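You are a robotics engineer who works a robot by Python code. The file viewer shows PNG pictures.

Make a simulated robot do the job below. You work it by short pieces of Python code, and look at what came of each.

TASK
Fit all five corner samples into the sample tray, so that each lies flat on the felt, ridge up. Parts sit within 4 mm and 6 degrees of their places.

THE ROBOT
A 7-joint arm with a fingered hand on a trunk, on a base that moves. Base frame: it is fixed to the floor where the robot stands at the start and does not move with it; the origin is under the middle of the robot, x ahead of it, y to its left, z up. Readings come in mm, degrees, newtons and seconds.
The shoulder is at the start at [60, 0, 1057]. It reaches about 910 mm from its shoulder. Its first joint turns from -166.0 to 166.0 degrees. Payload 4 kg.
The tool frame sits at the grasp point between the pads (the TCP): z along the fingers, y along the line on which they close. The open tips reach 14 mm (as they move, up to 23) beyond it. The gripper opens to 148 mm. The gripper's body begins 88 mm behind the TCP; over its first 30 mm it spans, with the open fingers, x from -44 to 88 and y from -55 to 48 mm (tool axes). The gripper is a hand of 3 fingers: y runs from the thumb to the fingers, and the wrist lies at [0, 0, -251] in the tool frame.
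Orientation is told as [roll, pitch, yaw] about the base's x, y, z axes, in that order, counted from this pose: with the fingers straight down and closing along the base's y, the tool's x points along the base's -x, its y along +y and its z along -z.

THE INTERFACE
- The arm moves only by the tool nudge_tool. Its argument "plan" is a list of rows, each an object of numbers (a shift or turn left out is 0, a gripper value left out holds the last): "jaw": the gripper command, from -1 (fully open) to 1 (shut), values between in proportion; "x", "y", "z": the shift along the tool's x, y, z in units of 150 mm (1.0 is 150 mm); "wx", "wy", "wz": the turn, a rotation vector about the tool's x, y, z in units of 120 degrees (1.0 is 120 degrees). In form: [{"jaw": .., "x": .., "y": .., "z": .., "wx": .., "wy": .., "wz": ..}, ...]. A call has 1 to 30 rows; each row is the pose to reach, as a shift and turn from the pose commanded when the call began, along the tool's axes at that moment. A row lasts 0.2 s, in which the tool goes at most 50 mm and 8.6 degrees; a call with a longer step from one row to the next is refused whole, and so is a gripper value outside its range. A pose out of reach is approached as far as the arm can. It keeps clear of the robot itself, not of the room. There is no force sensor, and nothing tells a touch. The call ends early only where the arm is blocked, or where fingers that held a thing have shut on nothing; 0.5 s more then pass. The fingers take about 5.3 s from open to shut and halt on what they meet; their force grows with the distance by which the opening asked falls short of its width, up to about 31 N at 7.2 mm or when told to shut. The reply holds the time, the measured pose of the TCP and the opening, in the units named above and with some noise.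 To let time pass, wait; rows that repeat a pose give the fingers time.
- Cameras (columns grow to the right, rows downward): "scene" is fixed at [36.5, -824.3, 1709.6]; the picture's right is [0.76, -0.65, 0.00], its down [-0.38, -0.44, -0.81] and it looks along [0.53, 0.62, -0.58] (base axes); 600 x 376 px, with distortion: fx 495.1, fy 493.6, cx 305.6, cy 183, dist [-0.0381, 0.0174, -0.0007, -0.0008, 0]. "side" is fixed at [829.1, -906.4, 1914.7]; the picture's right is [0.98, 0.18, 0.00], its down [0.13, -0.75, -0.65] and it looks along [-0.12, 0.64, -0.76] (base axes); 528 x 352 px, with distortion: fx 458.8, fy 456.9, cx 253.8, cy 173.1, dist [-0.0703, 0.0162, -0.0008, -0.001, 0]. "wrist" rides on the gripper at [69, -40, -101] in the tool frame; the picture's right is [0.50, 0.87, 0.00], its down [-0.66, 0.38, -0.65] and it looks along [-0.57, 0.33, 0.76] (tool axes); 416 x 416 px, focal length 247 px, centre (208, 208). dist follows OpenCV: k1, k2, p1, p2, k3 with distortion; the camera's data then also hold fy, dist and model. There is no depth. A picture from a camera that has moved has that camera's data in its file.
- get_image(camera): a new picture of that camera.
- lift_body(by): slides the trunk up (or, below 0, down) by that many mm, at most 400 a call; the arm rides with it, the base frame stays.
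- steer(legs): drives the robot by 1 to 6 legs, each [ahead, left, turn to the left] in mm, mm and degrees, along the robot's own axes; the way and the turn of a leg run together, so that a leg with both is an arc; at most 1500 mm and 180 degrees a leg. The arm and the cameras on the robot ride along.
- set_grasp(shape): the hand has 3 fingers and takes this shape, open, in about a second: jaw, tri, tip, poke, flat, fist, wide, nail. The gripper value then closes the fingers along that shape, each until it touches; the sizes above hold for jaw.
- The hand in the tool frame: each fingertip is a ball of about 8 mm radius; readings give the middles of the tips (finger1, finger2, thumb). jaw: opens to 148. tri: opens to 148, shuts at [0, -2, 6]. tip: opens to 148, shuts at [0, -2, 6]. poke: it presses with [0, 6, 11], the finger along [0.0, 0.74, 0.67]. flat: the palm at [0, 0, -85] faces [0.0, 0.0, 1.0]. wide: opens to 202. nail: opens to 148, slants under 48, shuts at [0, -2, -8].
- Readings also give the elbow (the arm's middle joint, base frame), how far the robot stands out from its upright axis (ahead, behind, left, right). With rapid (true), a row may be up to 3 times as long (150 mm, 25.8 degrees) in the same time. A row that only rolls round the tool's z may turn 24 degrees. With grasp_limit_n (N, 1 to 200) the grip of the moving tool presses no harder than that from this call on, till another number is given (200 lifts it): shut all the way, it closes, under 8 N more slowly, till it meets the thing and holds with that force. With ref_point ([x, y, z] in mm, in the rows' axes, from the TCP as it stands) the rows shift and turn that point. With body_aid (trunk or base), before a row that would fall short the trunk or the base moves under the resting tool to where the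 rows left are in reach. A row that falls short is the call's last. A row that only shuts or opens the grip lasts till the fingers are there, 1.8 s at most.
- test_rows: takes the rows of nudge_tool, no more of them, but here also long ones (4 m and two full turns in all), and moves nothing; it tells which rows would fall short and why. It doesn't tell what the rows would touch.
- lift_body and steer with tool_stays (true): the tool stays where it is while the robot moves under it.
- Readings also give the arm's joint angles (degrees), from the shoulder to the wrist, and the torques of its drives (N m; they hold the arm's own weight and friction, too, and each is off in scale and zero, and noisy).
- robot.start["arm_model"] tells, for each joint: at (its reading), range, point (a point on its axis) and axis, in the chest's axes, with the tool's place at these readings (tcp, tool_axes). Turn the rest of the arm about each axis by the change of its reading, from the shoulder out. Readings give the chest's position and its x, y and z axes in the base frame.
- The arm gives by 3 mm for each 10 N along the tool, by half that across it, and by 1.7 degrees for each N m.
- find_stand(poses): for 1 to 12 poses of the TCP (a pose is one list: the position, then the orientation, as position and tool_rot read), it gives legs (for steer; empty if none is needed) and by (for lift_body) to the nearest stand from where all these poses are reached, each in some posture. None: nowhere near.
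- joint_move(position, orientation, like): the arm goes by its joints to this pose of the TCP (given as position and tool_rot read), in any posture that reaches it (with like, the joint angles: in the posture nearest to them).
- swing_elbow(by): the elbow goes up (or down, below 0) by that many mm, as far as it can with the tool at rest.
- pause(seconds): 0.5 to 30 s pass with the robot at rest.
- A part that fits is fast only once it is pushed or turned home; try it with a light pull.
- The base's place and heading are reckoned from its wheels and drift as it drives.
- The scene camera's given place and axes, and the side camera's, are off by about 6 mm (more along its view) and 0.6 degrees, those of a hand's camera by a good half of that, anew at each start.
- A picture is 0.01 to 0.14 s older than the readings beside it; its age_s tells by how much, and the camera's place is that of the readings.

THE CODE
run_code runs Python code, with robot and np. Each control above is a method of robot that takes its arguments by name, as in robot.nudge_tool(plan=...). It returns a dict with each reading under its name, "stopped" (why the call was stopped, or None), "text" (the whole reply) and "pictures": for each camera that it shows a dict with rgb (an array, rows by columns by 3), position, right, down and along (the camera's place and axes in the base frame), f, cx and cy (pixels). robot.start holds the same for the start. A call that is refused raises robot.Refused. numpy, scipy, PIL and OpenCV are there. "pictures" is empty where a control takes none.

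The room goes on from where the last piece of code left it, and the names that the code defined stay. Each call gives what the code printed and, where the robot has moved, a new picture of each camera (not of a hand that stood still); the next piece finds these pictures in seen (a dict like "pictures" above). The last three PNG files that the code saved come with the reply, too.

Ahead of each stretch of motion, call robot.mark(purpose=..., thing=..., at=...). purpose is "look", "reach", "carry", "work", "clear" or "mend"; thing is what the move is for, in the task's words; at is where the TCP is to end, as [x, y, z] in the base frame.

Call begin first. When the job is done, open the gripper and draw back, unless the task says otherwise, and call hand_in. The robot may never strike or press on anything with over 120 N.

Request:
begin()

```text
The code runs in /workdir/runs/start0.
t: 0.0
position: [270.7, -208.6, 1088.7]
tool_rot: [0.0, 0.1, 0.1]
opening: 148.1
shape: jaw
fingertips: [[70.8, 41.4, 5.6], [-71.5, 41.2, 5.5], [0.0, -81.9, 6.0]]
joint angles: [29.0, -10.5, -13.4, 116.6, -2.6, 73.7, -131.6]
joint torques: [-0.42, -4.35, 0.21, -5.62, -0.04, -0.07, 0.06]
elbow: [33.4, 6.0, 1397.4]
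trunk travel left (down, up): [-492.0, 98.0]
robot x, y, heading: [-0.9, 0.3, 0.0]
stands out: [354.0, 285.0, 328.0, 299.0]
chest position: [0.2, 0.1, 1056.4]
chest axes: [[1.0, 0.0, 0.0], [0.0, 1.0, 0.0], [0.0, 0.0, 1.0]]
at 0 s; pictures: scene, wrist, side
```

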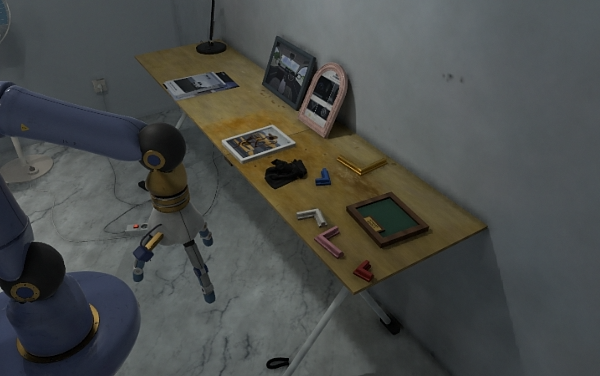

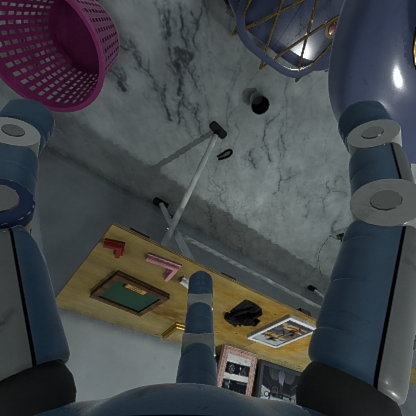

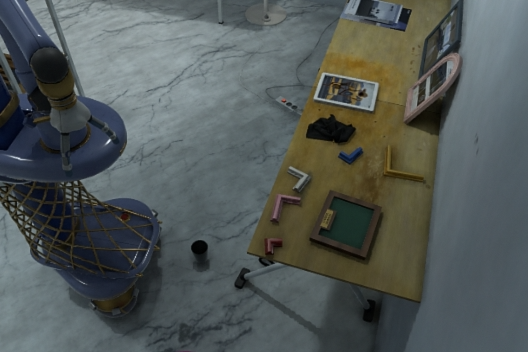

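```python
from PIL import Image
import cv2, json
s=robot.start
print({k:v for k,v in s.items() if k not in('pictures','text')})
for k,p in s['pictures'].items():
    print(k,{a:b for a,b in p.items() if a!='rgb'},p['rgb'].shape)
def crop(p,box,sc,name):
    im=Image.fromarray(p['rgb'] if isinstance(p,dict) else p).crop(box)
    im=im.resize((int(im.width*sc),int(im.height*sc)),Image.BICUBIC); im.save(name)
P0=s['pictures']
crop(P0['scene'],(270,140,450,300),6,'a.png')
crop(P0['side'],(250,130,440,280),6,'b.png')
crop(P0['wrist'],(60,220,230,350),6,'c.png')
```

```text
{'stopped': None, 't': 0.0, 'position': [270.7, -208.6, 1088.7], 'tool_rot': [0.0, 0.1, 0.1], 'opening': 148.1, 'shape': 'jaw', 'fingertips': [[70.8, 41.4, 5.6], [-71.5, 41.2, 5.5], [0.0, -81.9, 6.0]], 'joint angles': [29.0, -10.5, -13.4, 116.6, -2.6, 73.7, -131.6], 'joint torques': [-0.42, -4.35, 0.21, -5.62, -0.04, -0.07, 0.06], 'elbow': [33.4, 6.0, 1397.4], 'trunk travel left (down, up)': [-492.0, 98.0], 'robot x, y, heading': [-0.9, 0.3, 0.0], 'stands out': [354.0, 285.0, 328.0, 299.0], 'chest position': [0.2, 0.1, 1056.4], 'chest axes': [[1.0, 0.0, 0.0], [0.0, 1.0, 0.0], [0.0, 0.0, 1.0]], 'arm_model': {'at': [29.05, -10.5, -13.45, 116.58, -2.56, 73.65, -131.56], 'range': [[-164.0, 164.0], [-84.0, 118.0], [-147.0, 147.0], [2.0, 147.0], [-164.0, 164.0], [-115.0, 115.0], [-172.0, 172.0]], 'point': [[60.0, 0.0, -161.7], [60.0, 0.0, 0.2], [43.9, 8.9, 99.5], [32.8, 5.4, 337.6], [113.7, -68.5, 343.5], [271.6, -208.5, 281.6], [271.6, -208.6, 211.6]], 'axis': [[0.0, 0.0, -1.0], [0.4856, 0.8742, 0.0], [-0.1593, 0.0885, 0.9833], [0.6721, 0.7392, 0.0424], [0.7179, -0.6366, -0.2815], [0.6634, 0.7483, -0.0004], [-0.0004, -0.0002, -1.0]], 'slides': [False, False, False, False, False, False, False], 'tcp': [271.5, -208.6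, 30.9], 'tool_axes': [[-1.0, -0.0001, 0.0004], [-0.0001, 1.0, -0.0002], [-0.0004, -0.0002, -1.0]]}}
scene {'position': array([  36.5, -824.3, 1709.6]), 'right': array([ 0.7625, -0.647 ,  0.    ]), 'down': array([-0.3756, -0.4426, -0.8143]), 'along': array([ 0.5269,  0.6209, -0.5804]), 'f': 495.1, 'cx': 305.6, 'cy': 183.0, 'fy': 493.6, 'dist': array([-0.0381,  0.0174, -0.0007, -0.0008,  0.    ]), 'model': 'radial', 'age_s': 0.106} (376, 600, 3)
wrist {'position': array([ 201.6, -246.1, 1190.4]), 'right': array([-5.008e-01,  8.656e-01,  2.000e-04]), 'down': array([0.6554, 0.379 , 0.6534]), 'along': array([ 0.5655,  0.3274, -0.757 ]), 'f': 247.2, 'cx': 208.0, 'cy': 208.0, 'age_s': 0.019} (416, 416, 3)
side {'position': array([ 829.1, -906.4, 1914.7]), 'right': array([0.9842, 0.1773, 0.    ]), 'down': array([ 0.1349, -0.7487, -0.649 ]), 'along': array([-0.1151,  0.6388, -0.7608]), 'f': 458.8, 'cx': 253.8, 'cy': 173.1, 'fy': 456.9, 'dist': array([-0.0703,  0.0162, -0.0008, -0.001 ,  0.    ]), 'model': 'radial', 'age_s': 0.089} (352, 528, 3)
at 0 s; pictures: a.png, b.png, c.png
```

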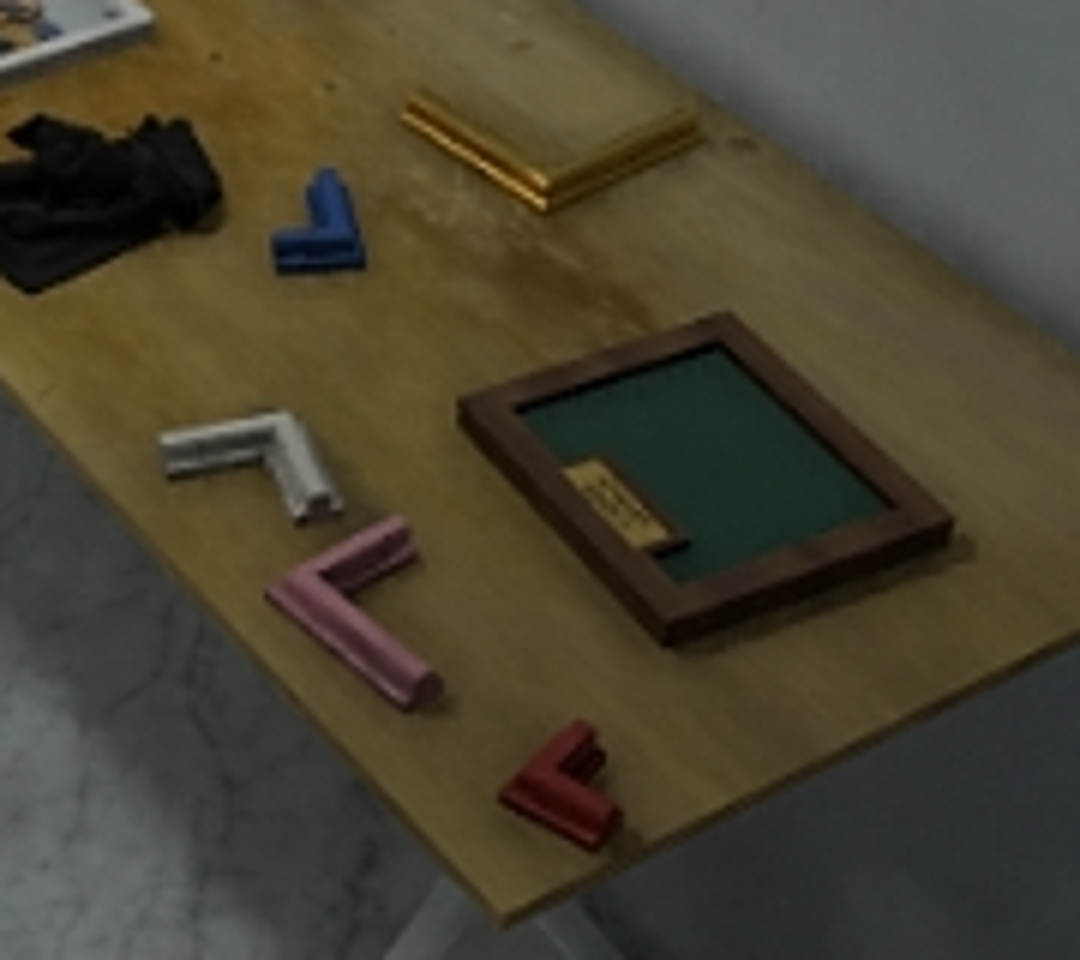

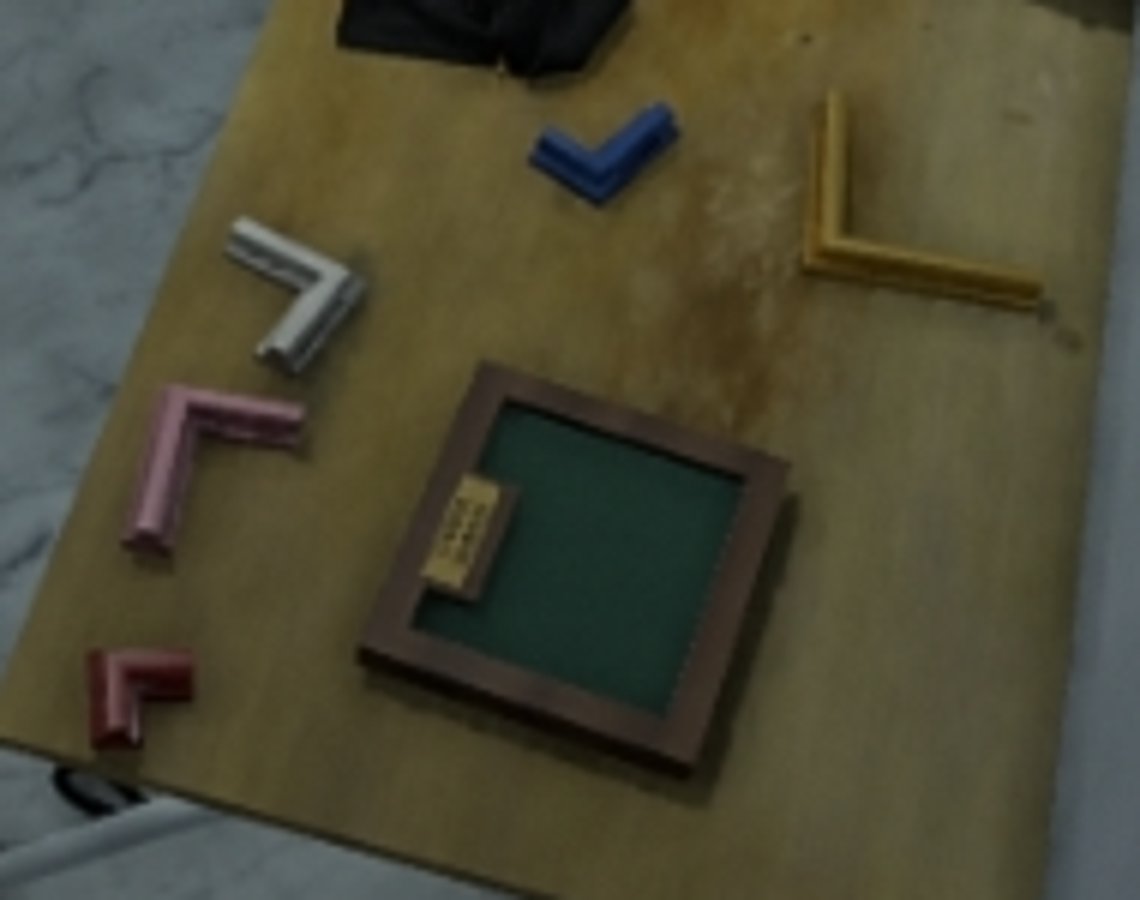

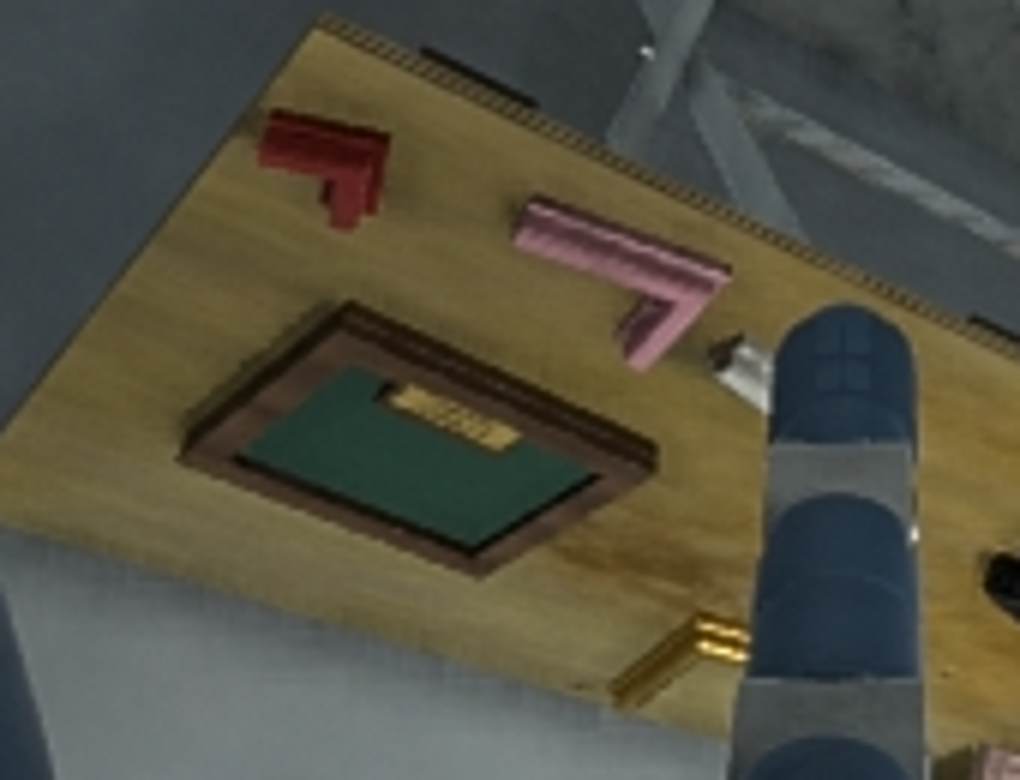

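```python
def avg(cam,n=12):
    ims=[];
    for i in range(n):
        r=robot.get_image(camera=cam); p=r['pictures'][cam]; ims.append(p['rgb'].astype(float))
    p=dict(p); p['f32']=np.mean(ims,0); p['rgb']=np.clip(p['f32']+.5,0,255).astype(np.uint8); return p
def K(p): return np.array([[p['f'],0,p['cx']],[0,p.get('fy',p['f']),p['cy']],[0,0,1.]])
def Rm(p): return np.array([p['right'],p['down'],p['along']],float)
def ray(p,uv):
    d=p.get('dist',np.zeros(5))
    x=cv2.undistortPoints(np.array([[uv]],float),K(p),np.array(d,float))[0,0]
    v=Rm(p).T@np.array([x[0],x[1],1]); return np.array(p['position'],float),v/np.linalg.norm(v)
def onz(p,uv,z):
    o,v=ray(p,uv); return o+v*(z-o[2])/v[2]
def proj(p,X):
    X=np.atleast_2d(np.array(X,float)); c=(X-np.array(p['position']))@Rm(p).T
    x=c[:,0]/c[:,2]; y=c[:,1]/c[:,2]
    d=p.get('dist',np.zeros(5)); r2=x*x+y*y; k=1+d[0]*r2+d[1]*r2**2+d[4]*r2**3
    xd=x*k+2*d[2]*x*y+d[3]*(r2+2*x*x); yd=y*k+d[2]*(r2+2*y*y)+2*d[3]*x*y
    return np.c_[p['f']*xd+p['cx'],p.get('fy',p['f'])*yd+p['cy']]
def tri(obs):
    A=np.zeros((3,3));b=np.zeros(3);R=[]
    for p,uv in obs:
        o,v=ray(p,uv);M=np.eye(3)-np.outer(v,v);A+=M;b+=M@o;R.append((M,o))
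    X=np.linalg.solve(A,b);return X,[round(float(np.linalg.norm(M@(X-o))),1) for M,o in R]
A0={c:avg(c) for c in('scene','side','wrist')}
print(robot.get_image(camera='side')['text'])
def crop(p,box,sc,name,gain=1.0,gam=1.0):
    a=p['f32'] if 'f32' in p else p['rgb'].astype(float)
    a=a[box[1]:box[3],box[0]:box[2]]
    a=cv2.resize(a,None,fx=sc,fy=sc,interpolation=cv2.INTER_CUBIC)
    a=255*np.clip(a*gain/255,0,1)**gam
    a=a.astype(np.uint8)
    if name: Image.fromarray(a).save(name)
    return a
crop(A0['scene'],(335,180,440,255),10,'a.png',1.6,.8)
crop(A0['side'],(300,180,395,270),10,'b.png',1.6,.8)
crop(A0['wrist'],(80,260,180,325),10,'c.png',1.6,.8)
```

```text
taken
at 0 s; pictures: a.png, b.png, c.png
```

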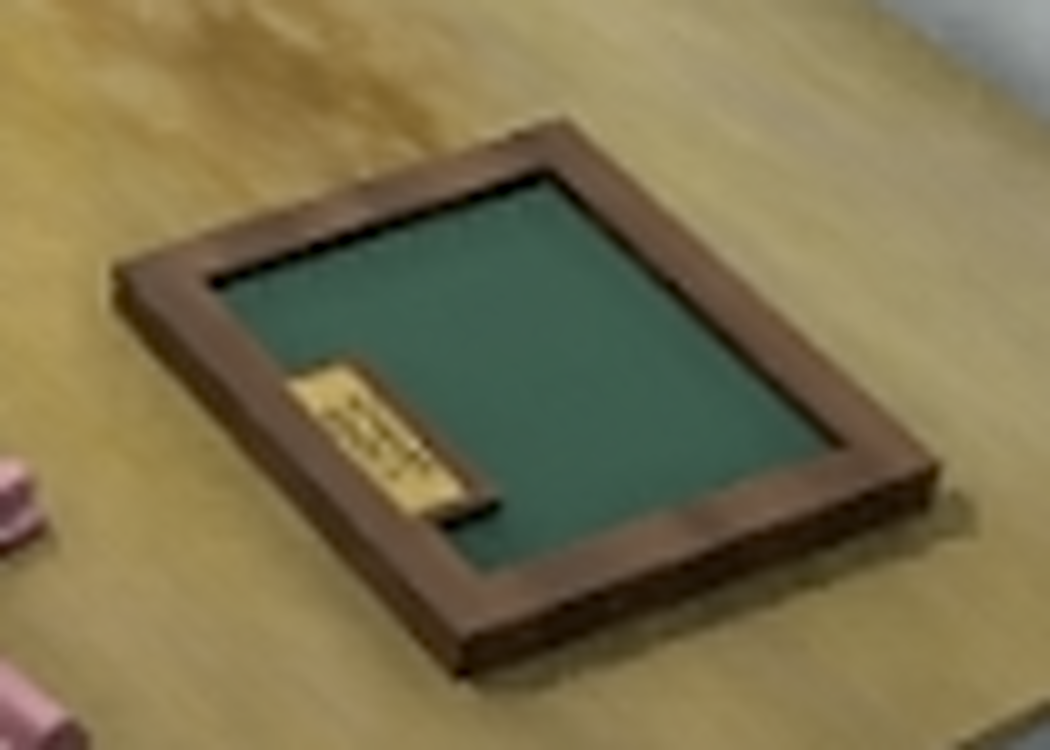

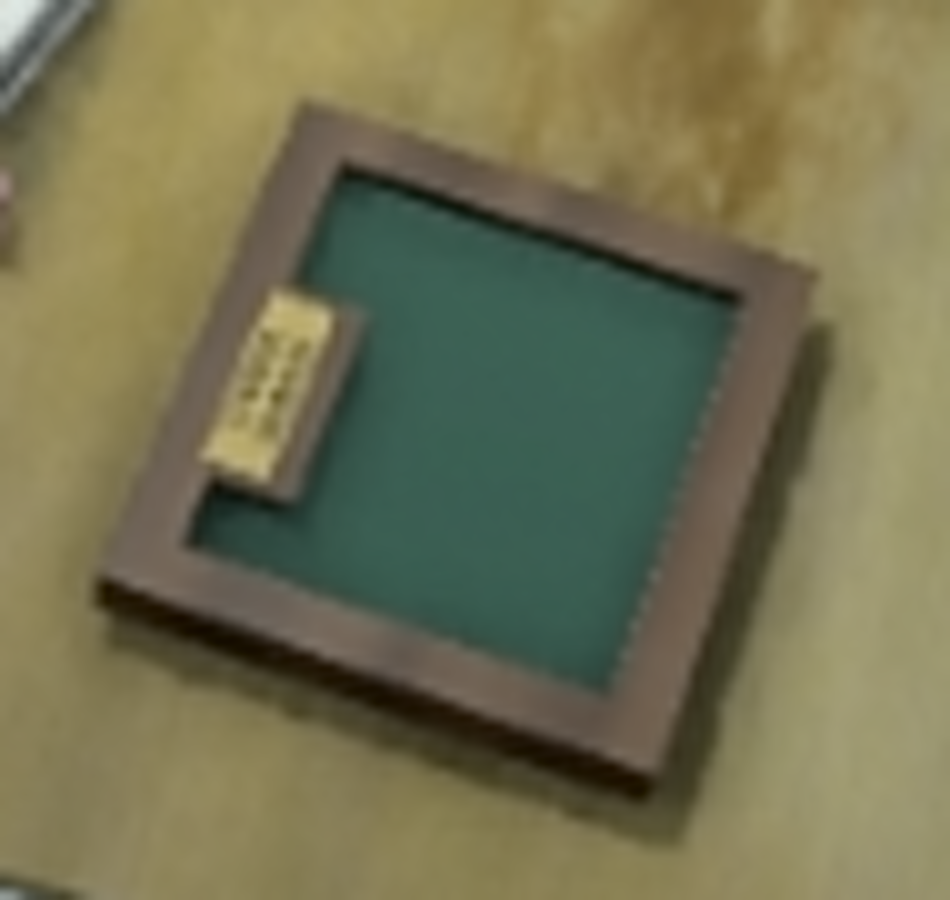

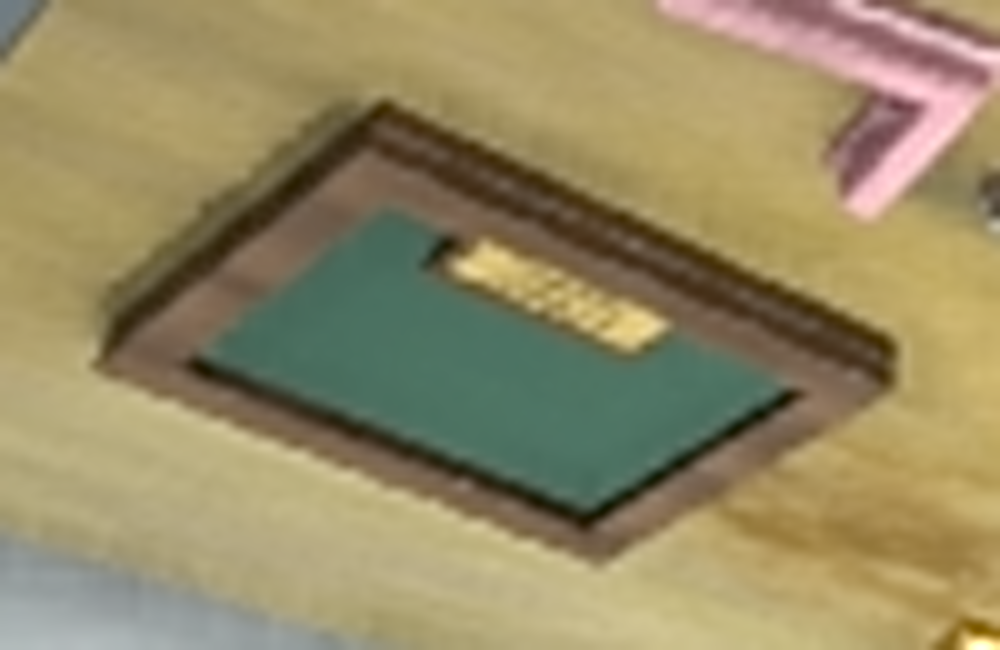

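```python
def c2p(box,sc,xy): return (box[0]+(xy[0]+.5)/sc-.5, box[1]+(xy[1]+.5)/sc-.5)
S=lambda x,y:(A0['scene'],c2p((335,180),10,(x,y)))
D=lambda x,y:(A0['side'],c2p((300,180),10,(x,y)))
W=lambda x,y:(A0['wrist'],c2p((80,260),10,(x,y)))
pts={'o_nl':[S(110,268),D(305,100),W(897,385)],'o_fl':[S(563,117),D(820,272),W(600,568)],'o_fr':[S(942,465),D(657,775),W(93,368)],'o_nr':[S(462,643),D(97,575),W(372,150)],
'i_nl':[S(205,280),D(342,163),W(805,393)],'i_fl':[S(549,165),D(747,294),W(586,530)],'i_fr':[S(850,446),D(613,695),W(183,365)],'i_nr':[S(483,577),D(185,547),W(385,205)],
'b_nr':[S(462,680),D(97,606),W(383,98)],'lab_fr':[S(500,497),D(293,503),W(418,268)]}
for k,o in pts.items():
    print(k,[ (np.round(x,1),e) for x,e in (tri(o),tri(o[:2]))])
def ortho(p,x0,x1,y0,y1,z,sc=3,gain=1.5,gam=.8):
    # image up = +x, left = +y
    xs=x1-(np.arange(int((x1-x0)*sc))+.5)/sc; ys=y1-(np.arange(int((y1-y0)*sc))+.5)/sc
    X,Y=np.meshgrid(xs,ys,indexing='ij')
    uv=proj(p,np.c_[X.ravel(),Y.ravel(),np.full(X.size,z)]).astype(np.float32)
    a=(p['f32'] if 'f32' in p else p['rgb']).astype(np.float32)
    o=cv2.remap(a,uv[:,0].reshape(X.shape),uv[:,1].reshape(X.shape),cv2.INTER_CUBIC)
    return (255*np.clip(o*gain/255,0,1)**gam).astype(np.uint8)
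```

```text
o_nl [(array([906.9,  17. , 773.3]), [9.6, 7.7, 2.2]), (array([907.8,  19. , 769.5]), [8.6, 8.6])]
o_fl [(array([1068.3,  -24.7,  776.7]), [8.8, 6.9, 2.2]), (array([1069.7,  -22.6,  772.7]), [7.7, 7.7])]
o_fr [(array([1023.7, -211.1,  775.1]), [8.4, 6.7, 2.0]), (array([1024.1, -210.6,  772.8]), [7.5, 7.5])]
o_nr [(array([ 860.8, -170.3,  774.2]), [9.4, 6.1, 3.5]), (array([ 860.3, -171.5,  773. ]), [7.7, 7.7])]
i_nl [(array([920.3,  -9.4, 777.3]), [9.7, 7.7, 2.1]), (array([920.6,  -8.9, 775.1]), [8.7, 8.7])]
i_fl [(array([1046.2,  -37.8,  776.1]), [9.2, 7.8, 1.7]), (array([1047.3,  -36.1,  772.8]), [8.5, 8.5])]
i_fr [(array([1010.9, -186.5,  773.8]), [8.9, 7.3, 1.8]), (array([1010.8, -186.8,  772.7]), [8.1, 8.1])]
i_nr [(array([ 884.6, -157.8,  775.9]), [8.4, 6.4, 2.3]), (array([ 884.8, -157.3,  773.4]), [7.4, 7.4])]
b_nr [(array([ 862.4, -170.8,  757.6]), [8.3, 6.5, 1.8]), (array([ 861.8, -172.2,  758.1]), [7.4, 7.4])]
lab_fr [(array([ 914.2, -137.8,  775.9]), [8.0, 7.3, 1.2]), (array([ 915. , -136.2,  772.9]), [7.6, 7.6])]
at 0 s; pictures: none, as the robot has not moved
```

```python
def grid(a,x0,x1,y0,y1,sc,step=50):
    a=a.copy()
    for x in range(int(np.ceil(x0/step))*step,int(x1),step):
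        r=int((x1-x)*sc); cv2.line(a,(0,r),(12,r),(255,255,255),1); cv2.putText(a,str(x),(14,r+4),0,.4,(255,255,255),1)
        for y in range(int(np.ceil(y0/step))*step,int(y1),step):
            c=int((y1-y)*sc); cv2.drawMarker(a,(c,r),(0,255,255),cv2.MARKER_CROSS,6,1)
    for y in range(int(np.ceil(y0/step))*step,int(y1),step):
        c=int((y1-y)*sc); cv2.putText(a,str(y),(c-12,12),0,.4,(255,255,255),1)
    return a
B=(680,1200,-260,240)
for c,n in(('scene','a'),('side','b'),('wrist','c')):
    Image.fromarray(grid(ortho(A0[c],*B,770,2),*B,2)).save(n+'.png')
```

```text
at 0 s; pictures: a.png, b.png, c.png
```

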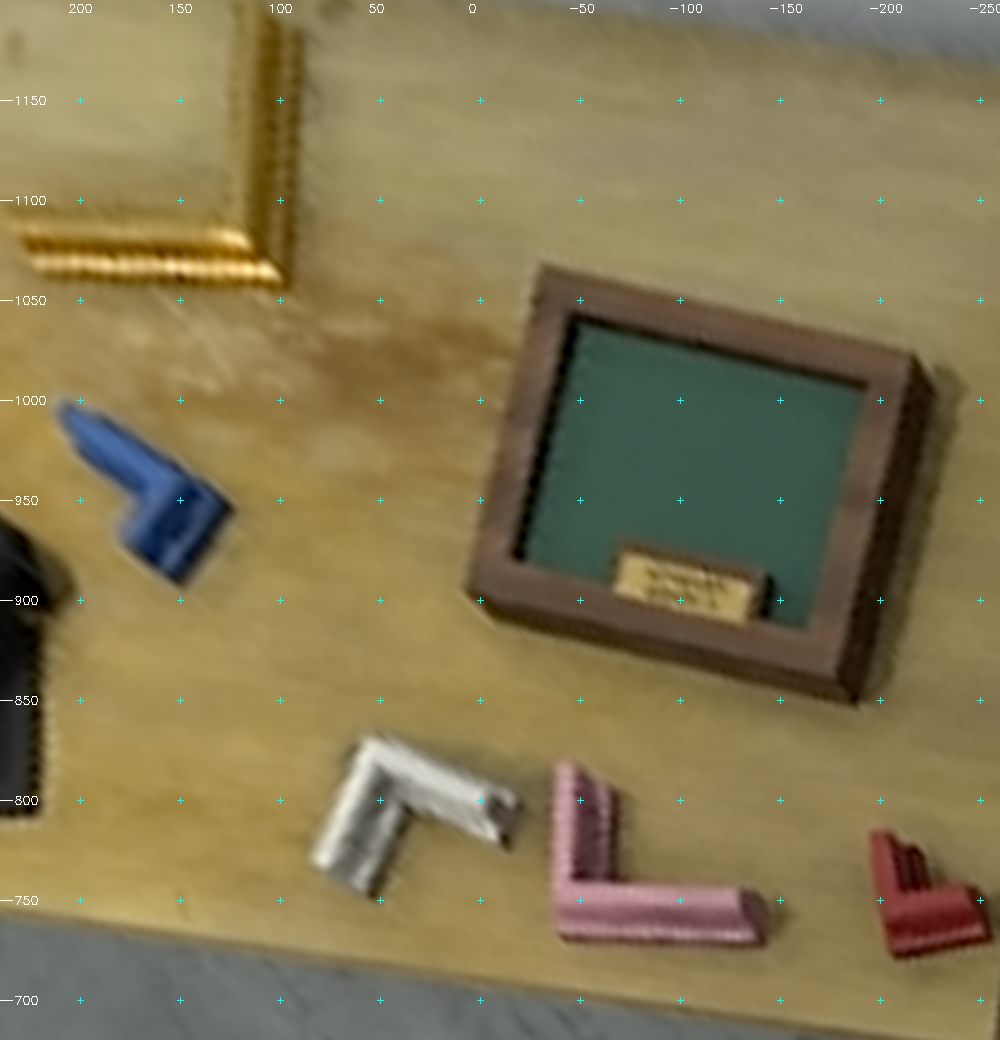

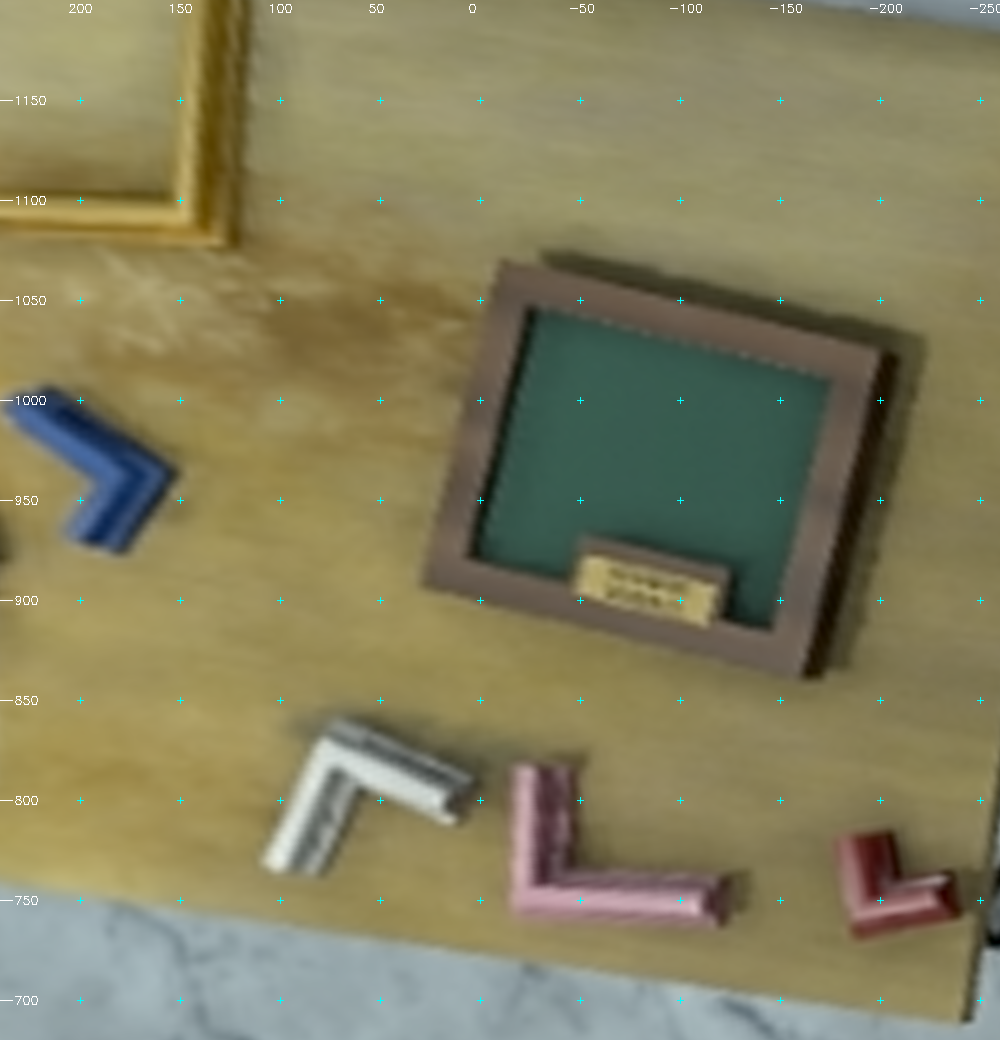

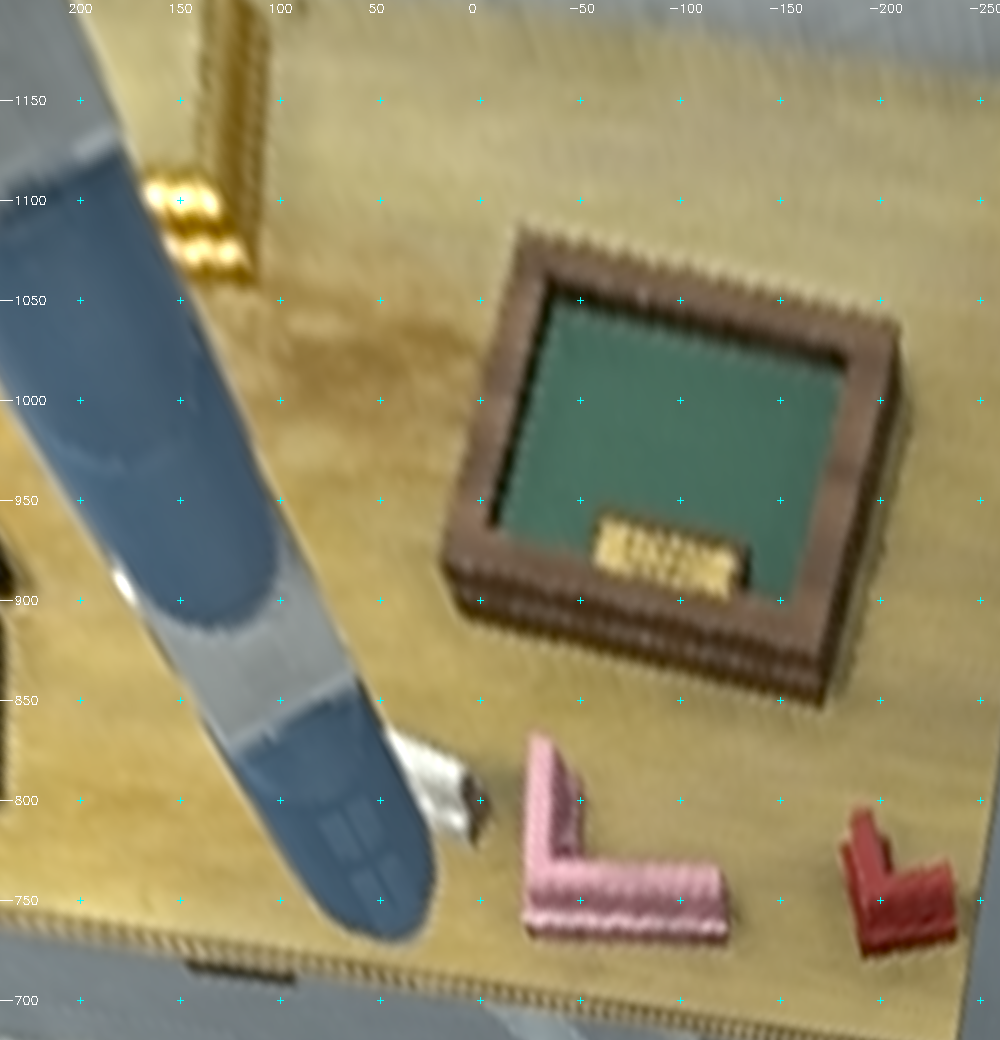

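```python
pcs={'gold':(5,5),'pink':(4,3),'white':(3,3),'blue':(3,2),'red':(2,2)}
free={(c,r) for c in range(6) for r in range(5)}-{(2,0),(3,0),(4,0)}
dirs=[(1,0),(0,1),(-1,0),(0,-1)]
def cells(n,c,k):
    a,b=pcs[n];d=dirs[k];e=dirs[(k+1)%4]
    return {(c[0]+i*d[0],c[1]+i*d[1]) for i in range(a)}|{(c[0]+i*e[0],c[1]+i*e[1]) for i in range(b)}
sols=[]
def rec(names,fr,cur):
    if not names: sols.append(dict(cur));return
    n=names[0]
    for c in fr:
        for k in range(4):
            cs=cells(n,c,k)
            if cs<=fr: rec(names[1:],fr-cs,cur+[(n,(c,k))])
rec(list(pcs),free,[])
for s_ in sols:
    print(s_)
    for r in range(4,-1,-1):
        print(' '.join(next((n[0].upper() for n in s_ if (c,r) in cells(n,*s_[n])),'#') for c in range(6)))
crop(A0['side'],(0,0,400,352),3,'a.png',1.5,.8)
crop(A0['wrist'],(0,0,416,416),2.5,'b.png',1.5,.8)
crop(A0['scene'],(0,0,600,376),2,'c.png',1.5,.8)
print('cup top',tri([(A0['side'],(199,247)),(A0['wrist'],(260,105))]))
print('loop',tri([(A0['side'],(264,261)),(A0['wrist'],(225,154)),(A0['scene'],(278,363))]))
print('foot',tri([(A0['side'],(241,279)),(A0['wrist'],(218,129))]))
```

```text
{'gold': ((0, 4), 3), 'pink': ((1, 3), 3), 'white': ((5, 2), 2), 'blue': ((2, 1), 0), 'red': ((5, 3), 1)}
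G G G G G R
G P P P R R
G P B W W W
G P B B B W
G P # # # W
cup top (array([394.24932504, 115.95449623, 130.12138082]), [0.1, 0.1])
loop (array([691.74605884, 131.37204618,  48.62775029]), [10.7, 8.1, 18.3])
foot (array([600.96052401,  40.15151934,  39.378275  ]), [1.4, 1.4])
at 0 s; pictures: a.png, b.png, c.png
```

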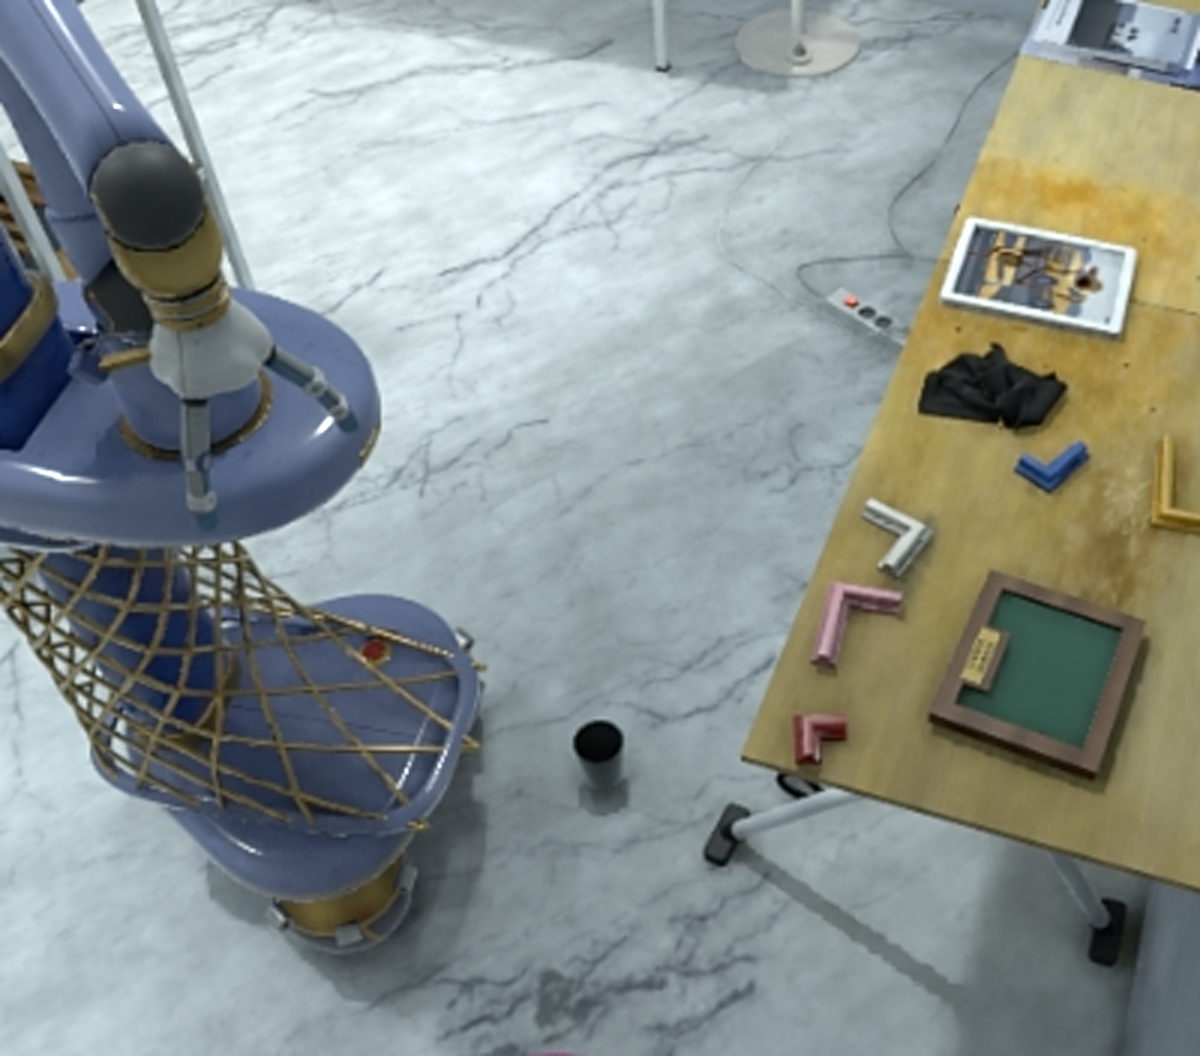

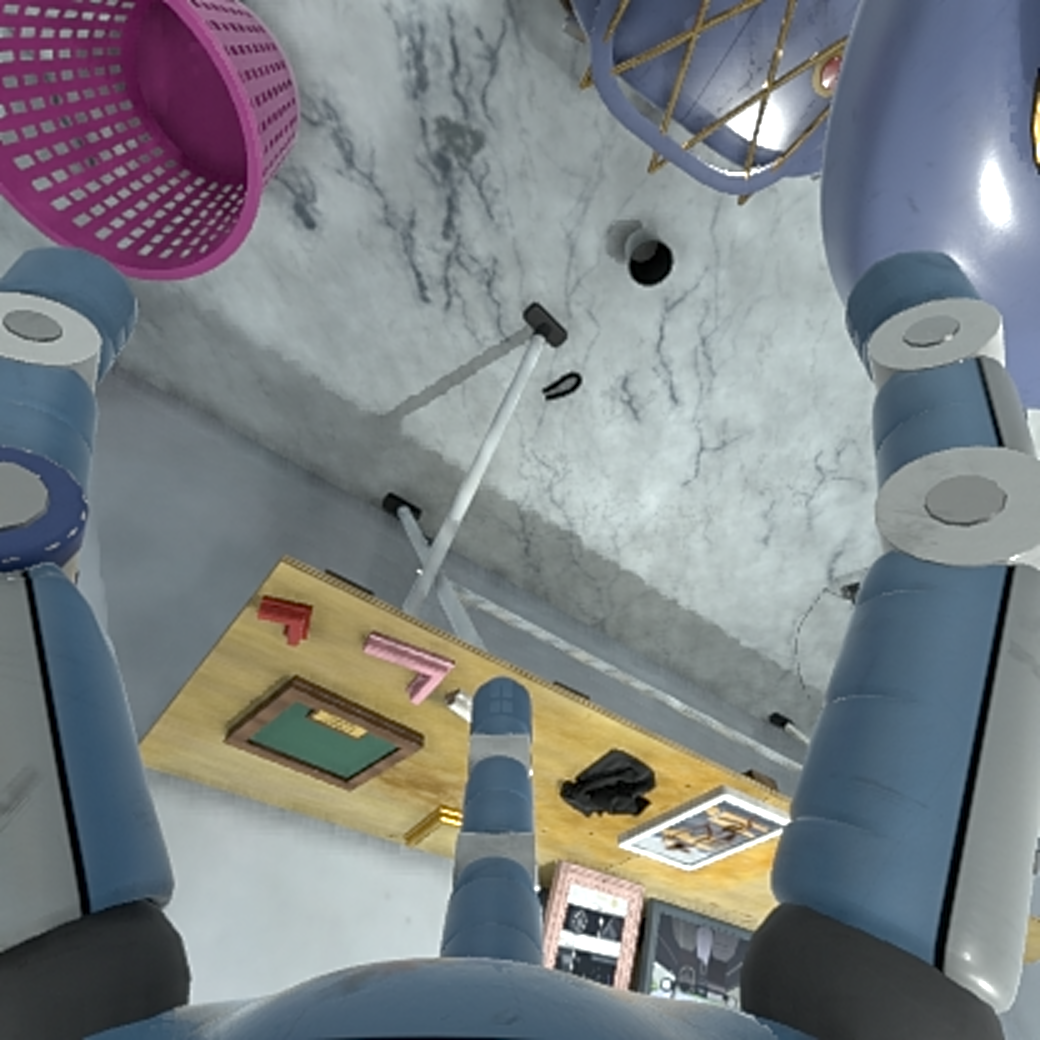

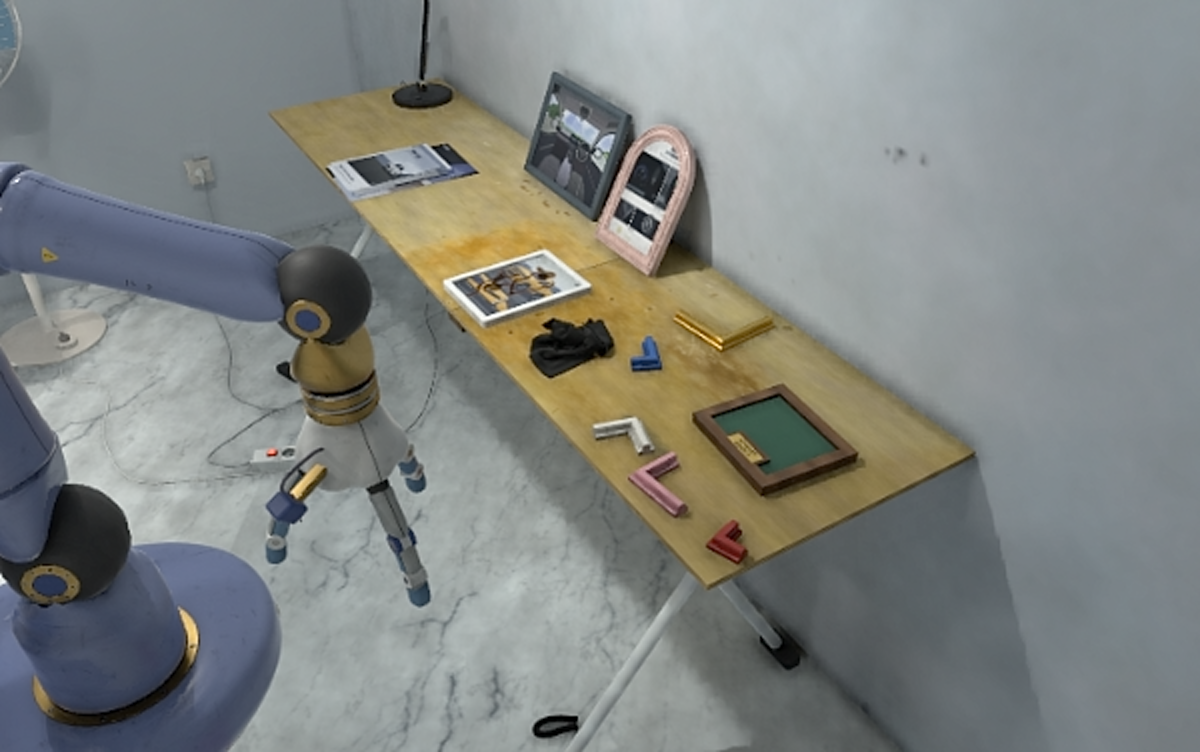

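```python
B=(-500,1400,-1100,1200)
for c,n in(('scene','a'),('side','b'),('wrist','c')):
    Image.fromarray(grid(ortho(A0[c],*B,0,.5),*B,.5,200)).save(n+'.png')
poses=[[1090,160,790,0,0,90],[980,-30,790,0,0,0],[745,-200,790,0,0,0],[960,170,790,0,0,0],[800,60,790,0,0,0]]
print(robot.find_stand(poses=poses))
for p in poses: print(p,robot.find_stand(poses=[p]).get('text'))
```

```text
{'stopped': None, 'text': 'legs: [[600.0, 375.0, 0.0]]\nby: 0.0', 'legs': [[600.0, 375.0, 0.0]], 'by': 0.0, 'pictures': {}}
[1090, 160, 790, 0, 0, 90] legs: [[600.0, 375.0, 0.0]]
by: 0.0
[980, -30, 790, 0, 0, 0] legs: [[600.0, 375.0, 0.0]]
by: 0.0
[745, -200, 790, 0, 0, 0] legs: [[150.0, -150.0, 0.0]]
by: 0.0
[960, 170, 790, 0, 0, 0] legs: [[450.0, 450.0, 0.0]]
by: 0.0
[800, 60, 790, 0, 0, 0] legs: [[300.0, -225.0, 0.0]]
by: 0.0
at 0 s; pictures: scene, wrist, side, a.png, b.png, c.png
```

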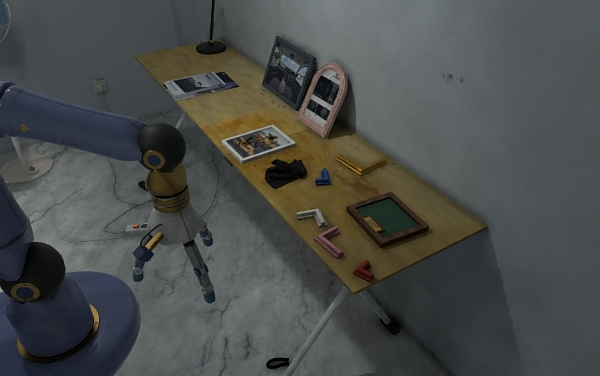

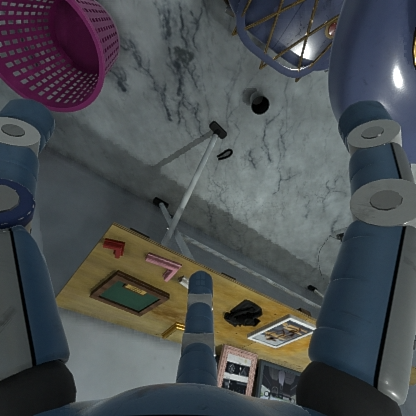

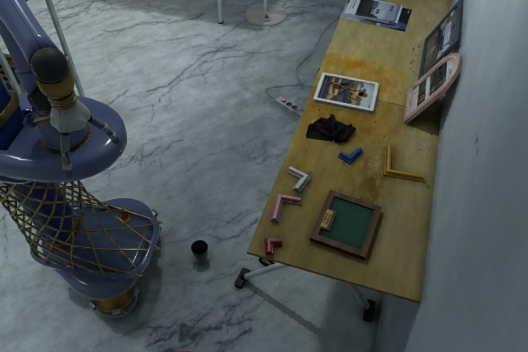

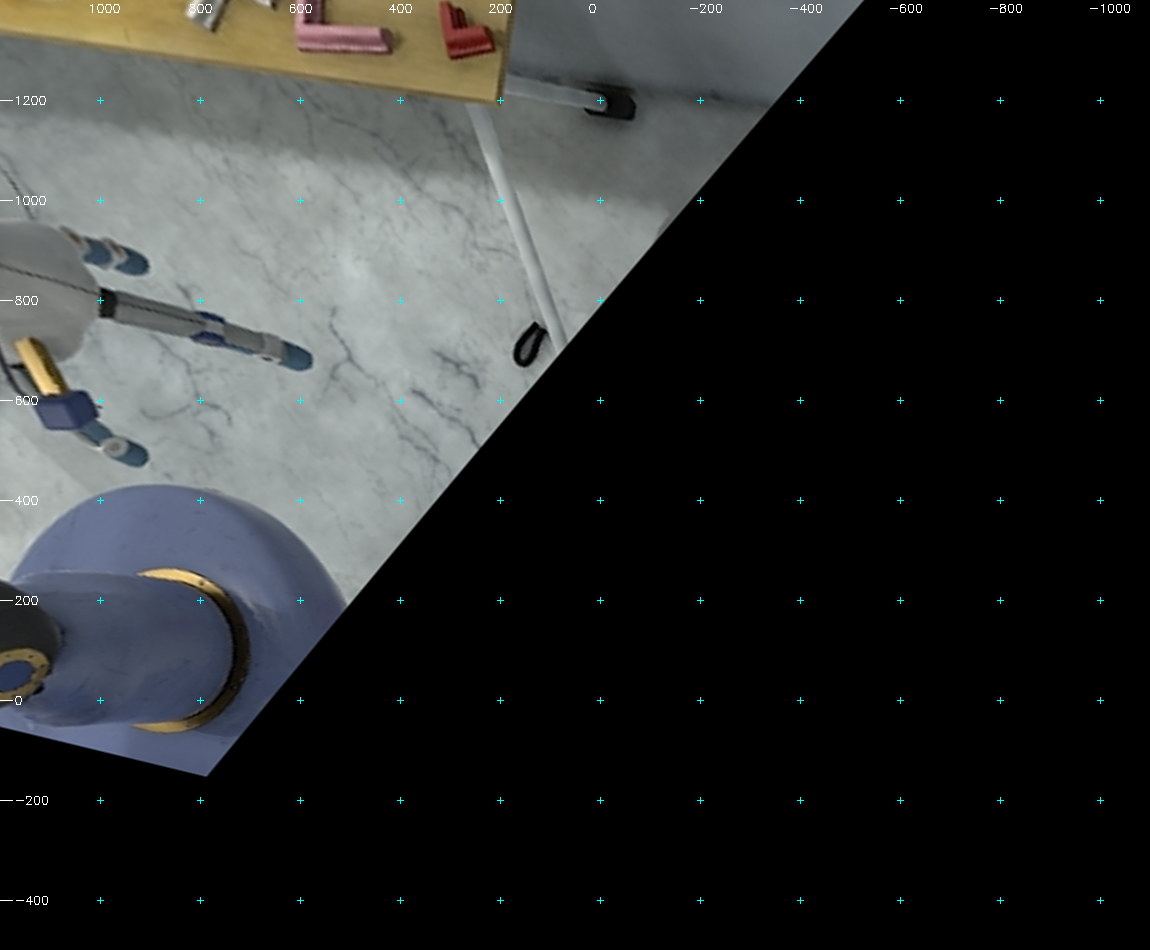

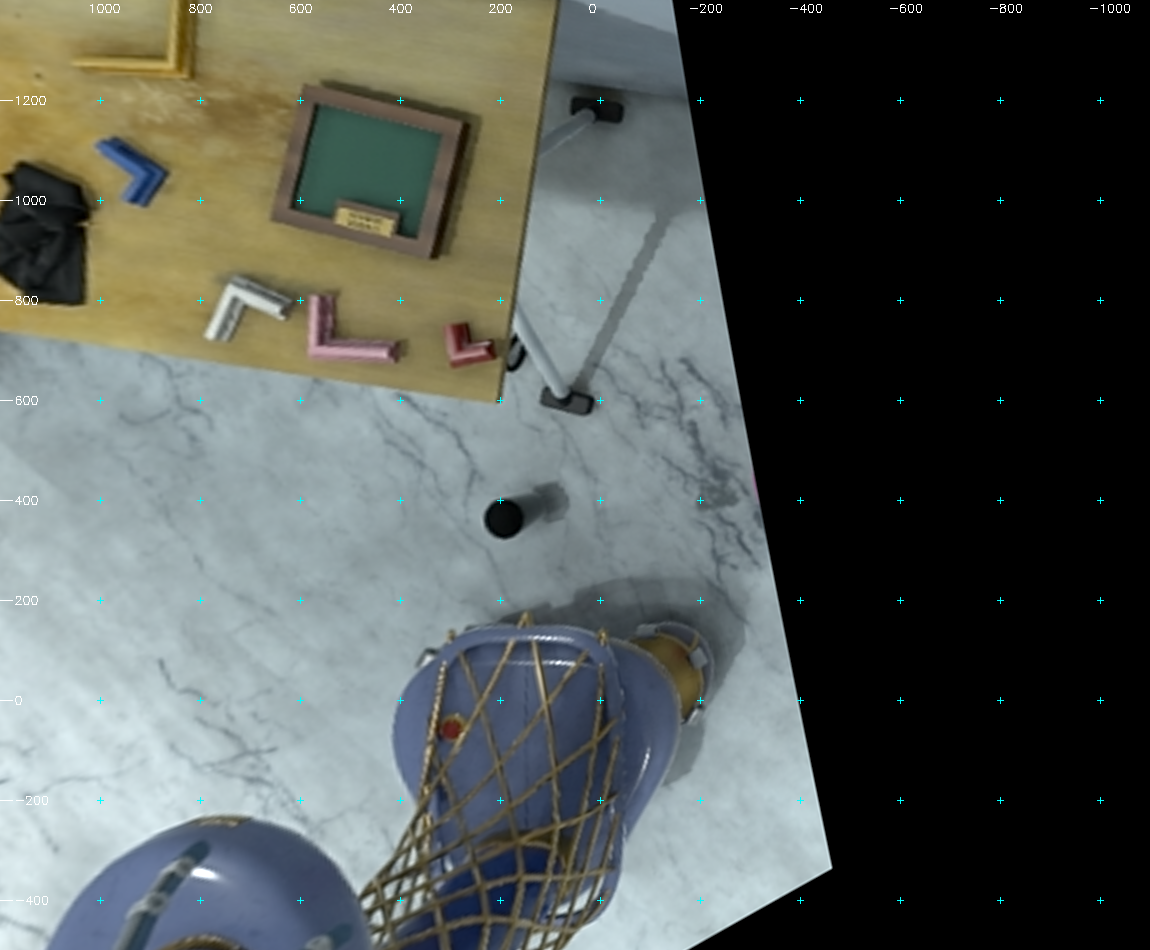

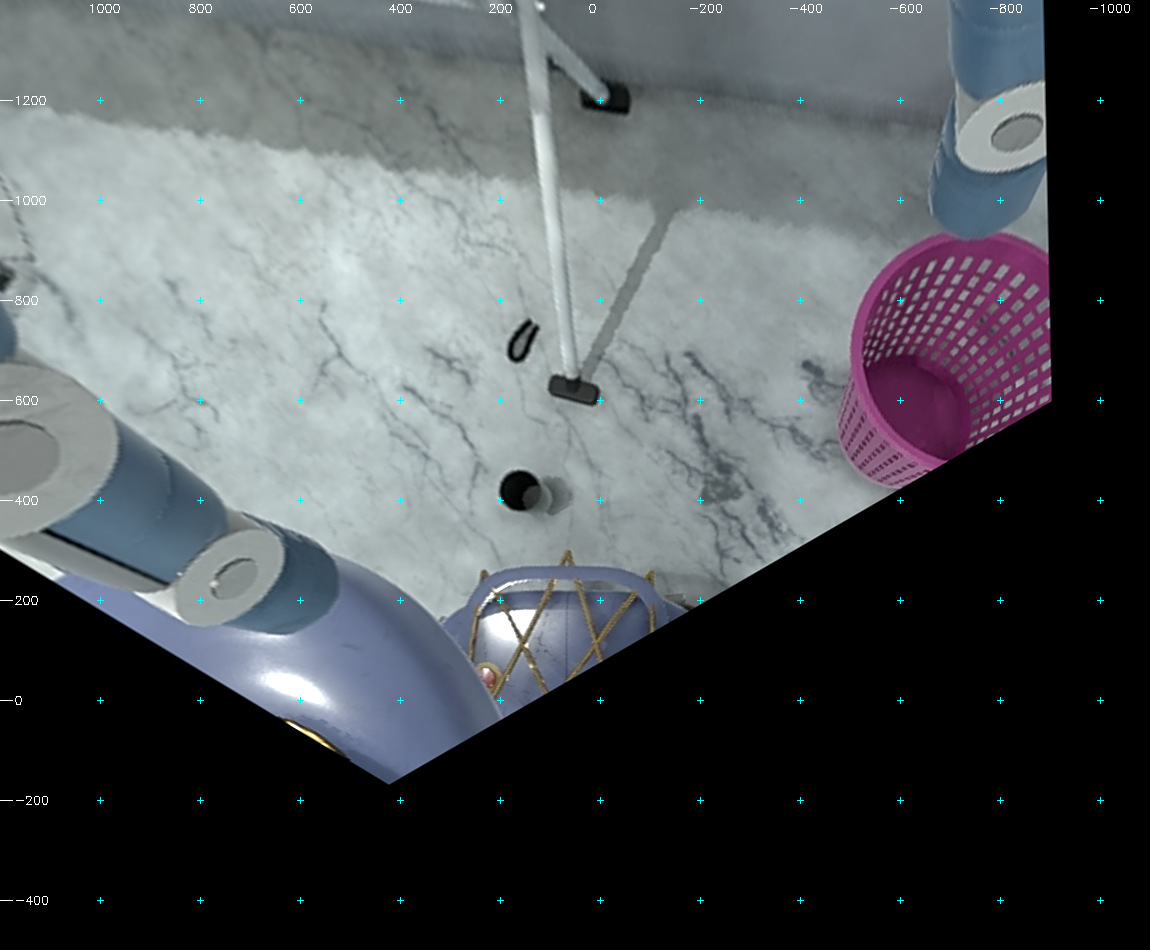

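```python
def overlay(p,box,sc,lines,name,gain=1.5,gam=.8,th=1):
    a=np.ascontiguousarray(crop(p,box,sc,None,gain,gam))
    for X,col in lines:
        X=np.array(X,float)
        ok=((X-p['position'])@p['along'])>20
        uv=proj(p,X); q=(uv-np.array(box[:2])+.5)*sc-.5
        for i in range(len(q)-1):
            if ok[i] and ok[i+1] and np.abs(q[i:i+2]).max()<5000:
                cv2.line(a,tuple(int(v) for v in np.round(q[i]*8)),tuple(int(v) for v in np.round(q[i+1]*8)),col,th,cv2.LINE_AA,3)
    if name: Image.fromarray(a).save(name)
    return a
def circ(c,r,z):
    t=np.linspace(0,2*np.pi,73);return np.c_[c[0]+r*np.cos(t),c[1]+r*np.sin(t),np.full(73,z)]
L=[(circ((0,0),285,0),(255,0,0)),(circ((60,0),80,880),(0,255,0)),(circ((30,0),200,850),(255,255,0)),(circ((0,0),250,200),(0,255,255)),(circ((394,116),36,130),(255,0,255)),(circ((394,116),28,0),(255,0,255))]
overlay(A0['side'],(0,0,300,352),3,L,'a.png')
overlay(A0['wrist'],(0,0,416,416),2.5,L,'b.png')
overlay(A0['scene'],(0,100,300,376),3,L,'c.png')
```

```text
at 0 s; pictures: a.png, b.png, c.png
```

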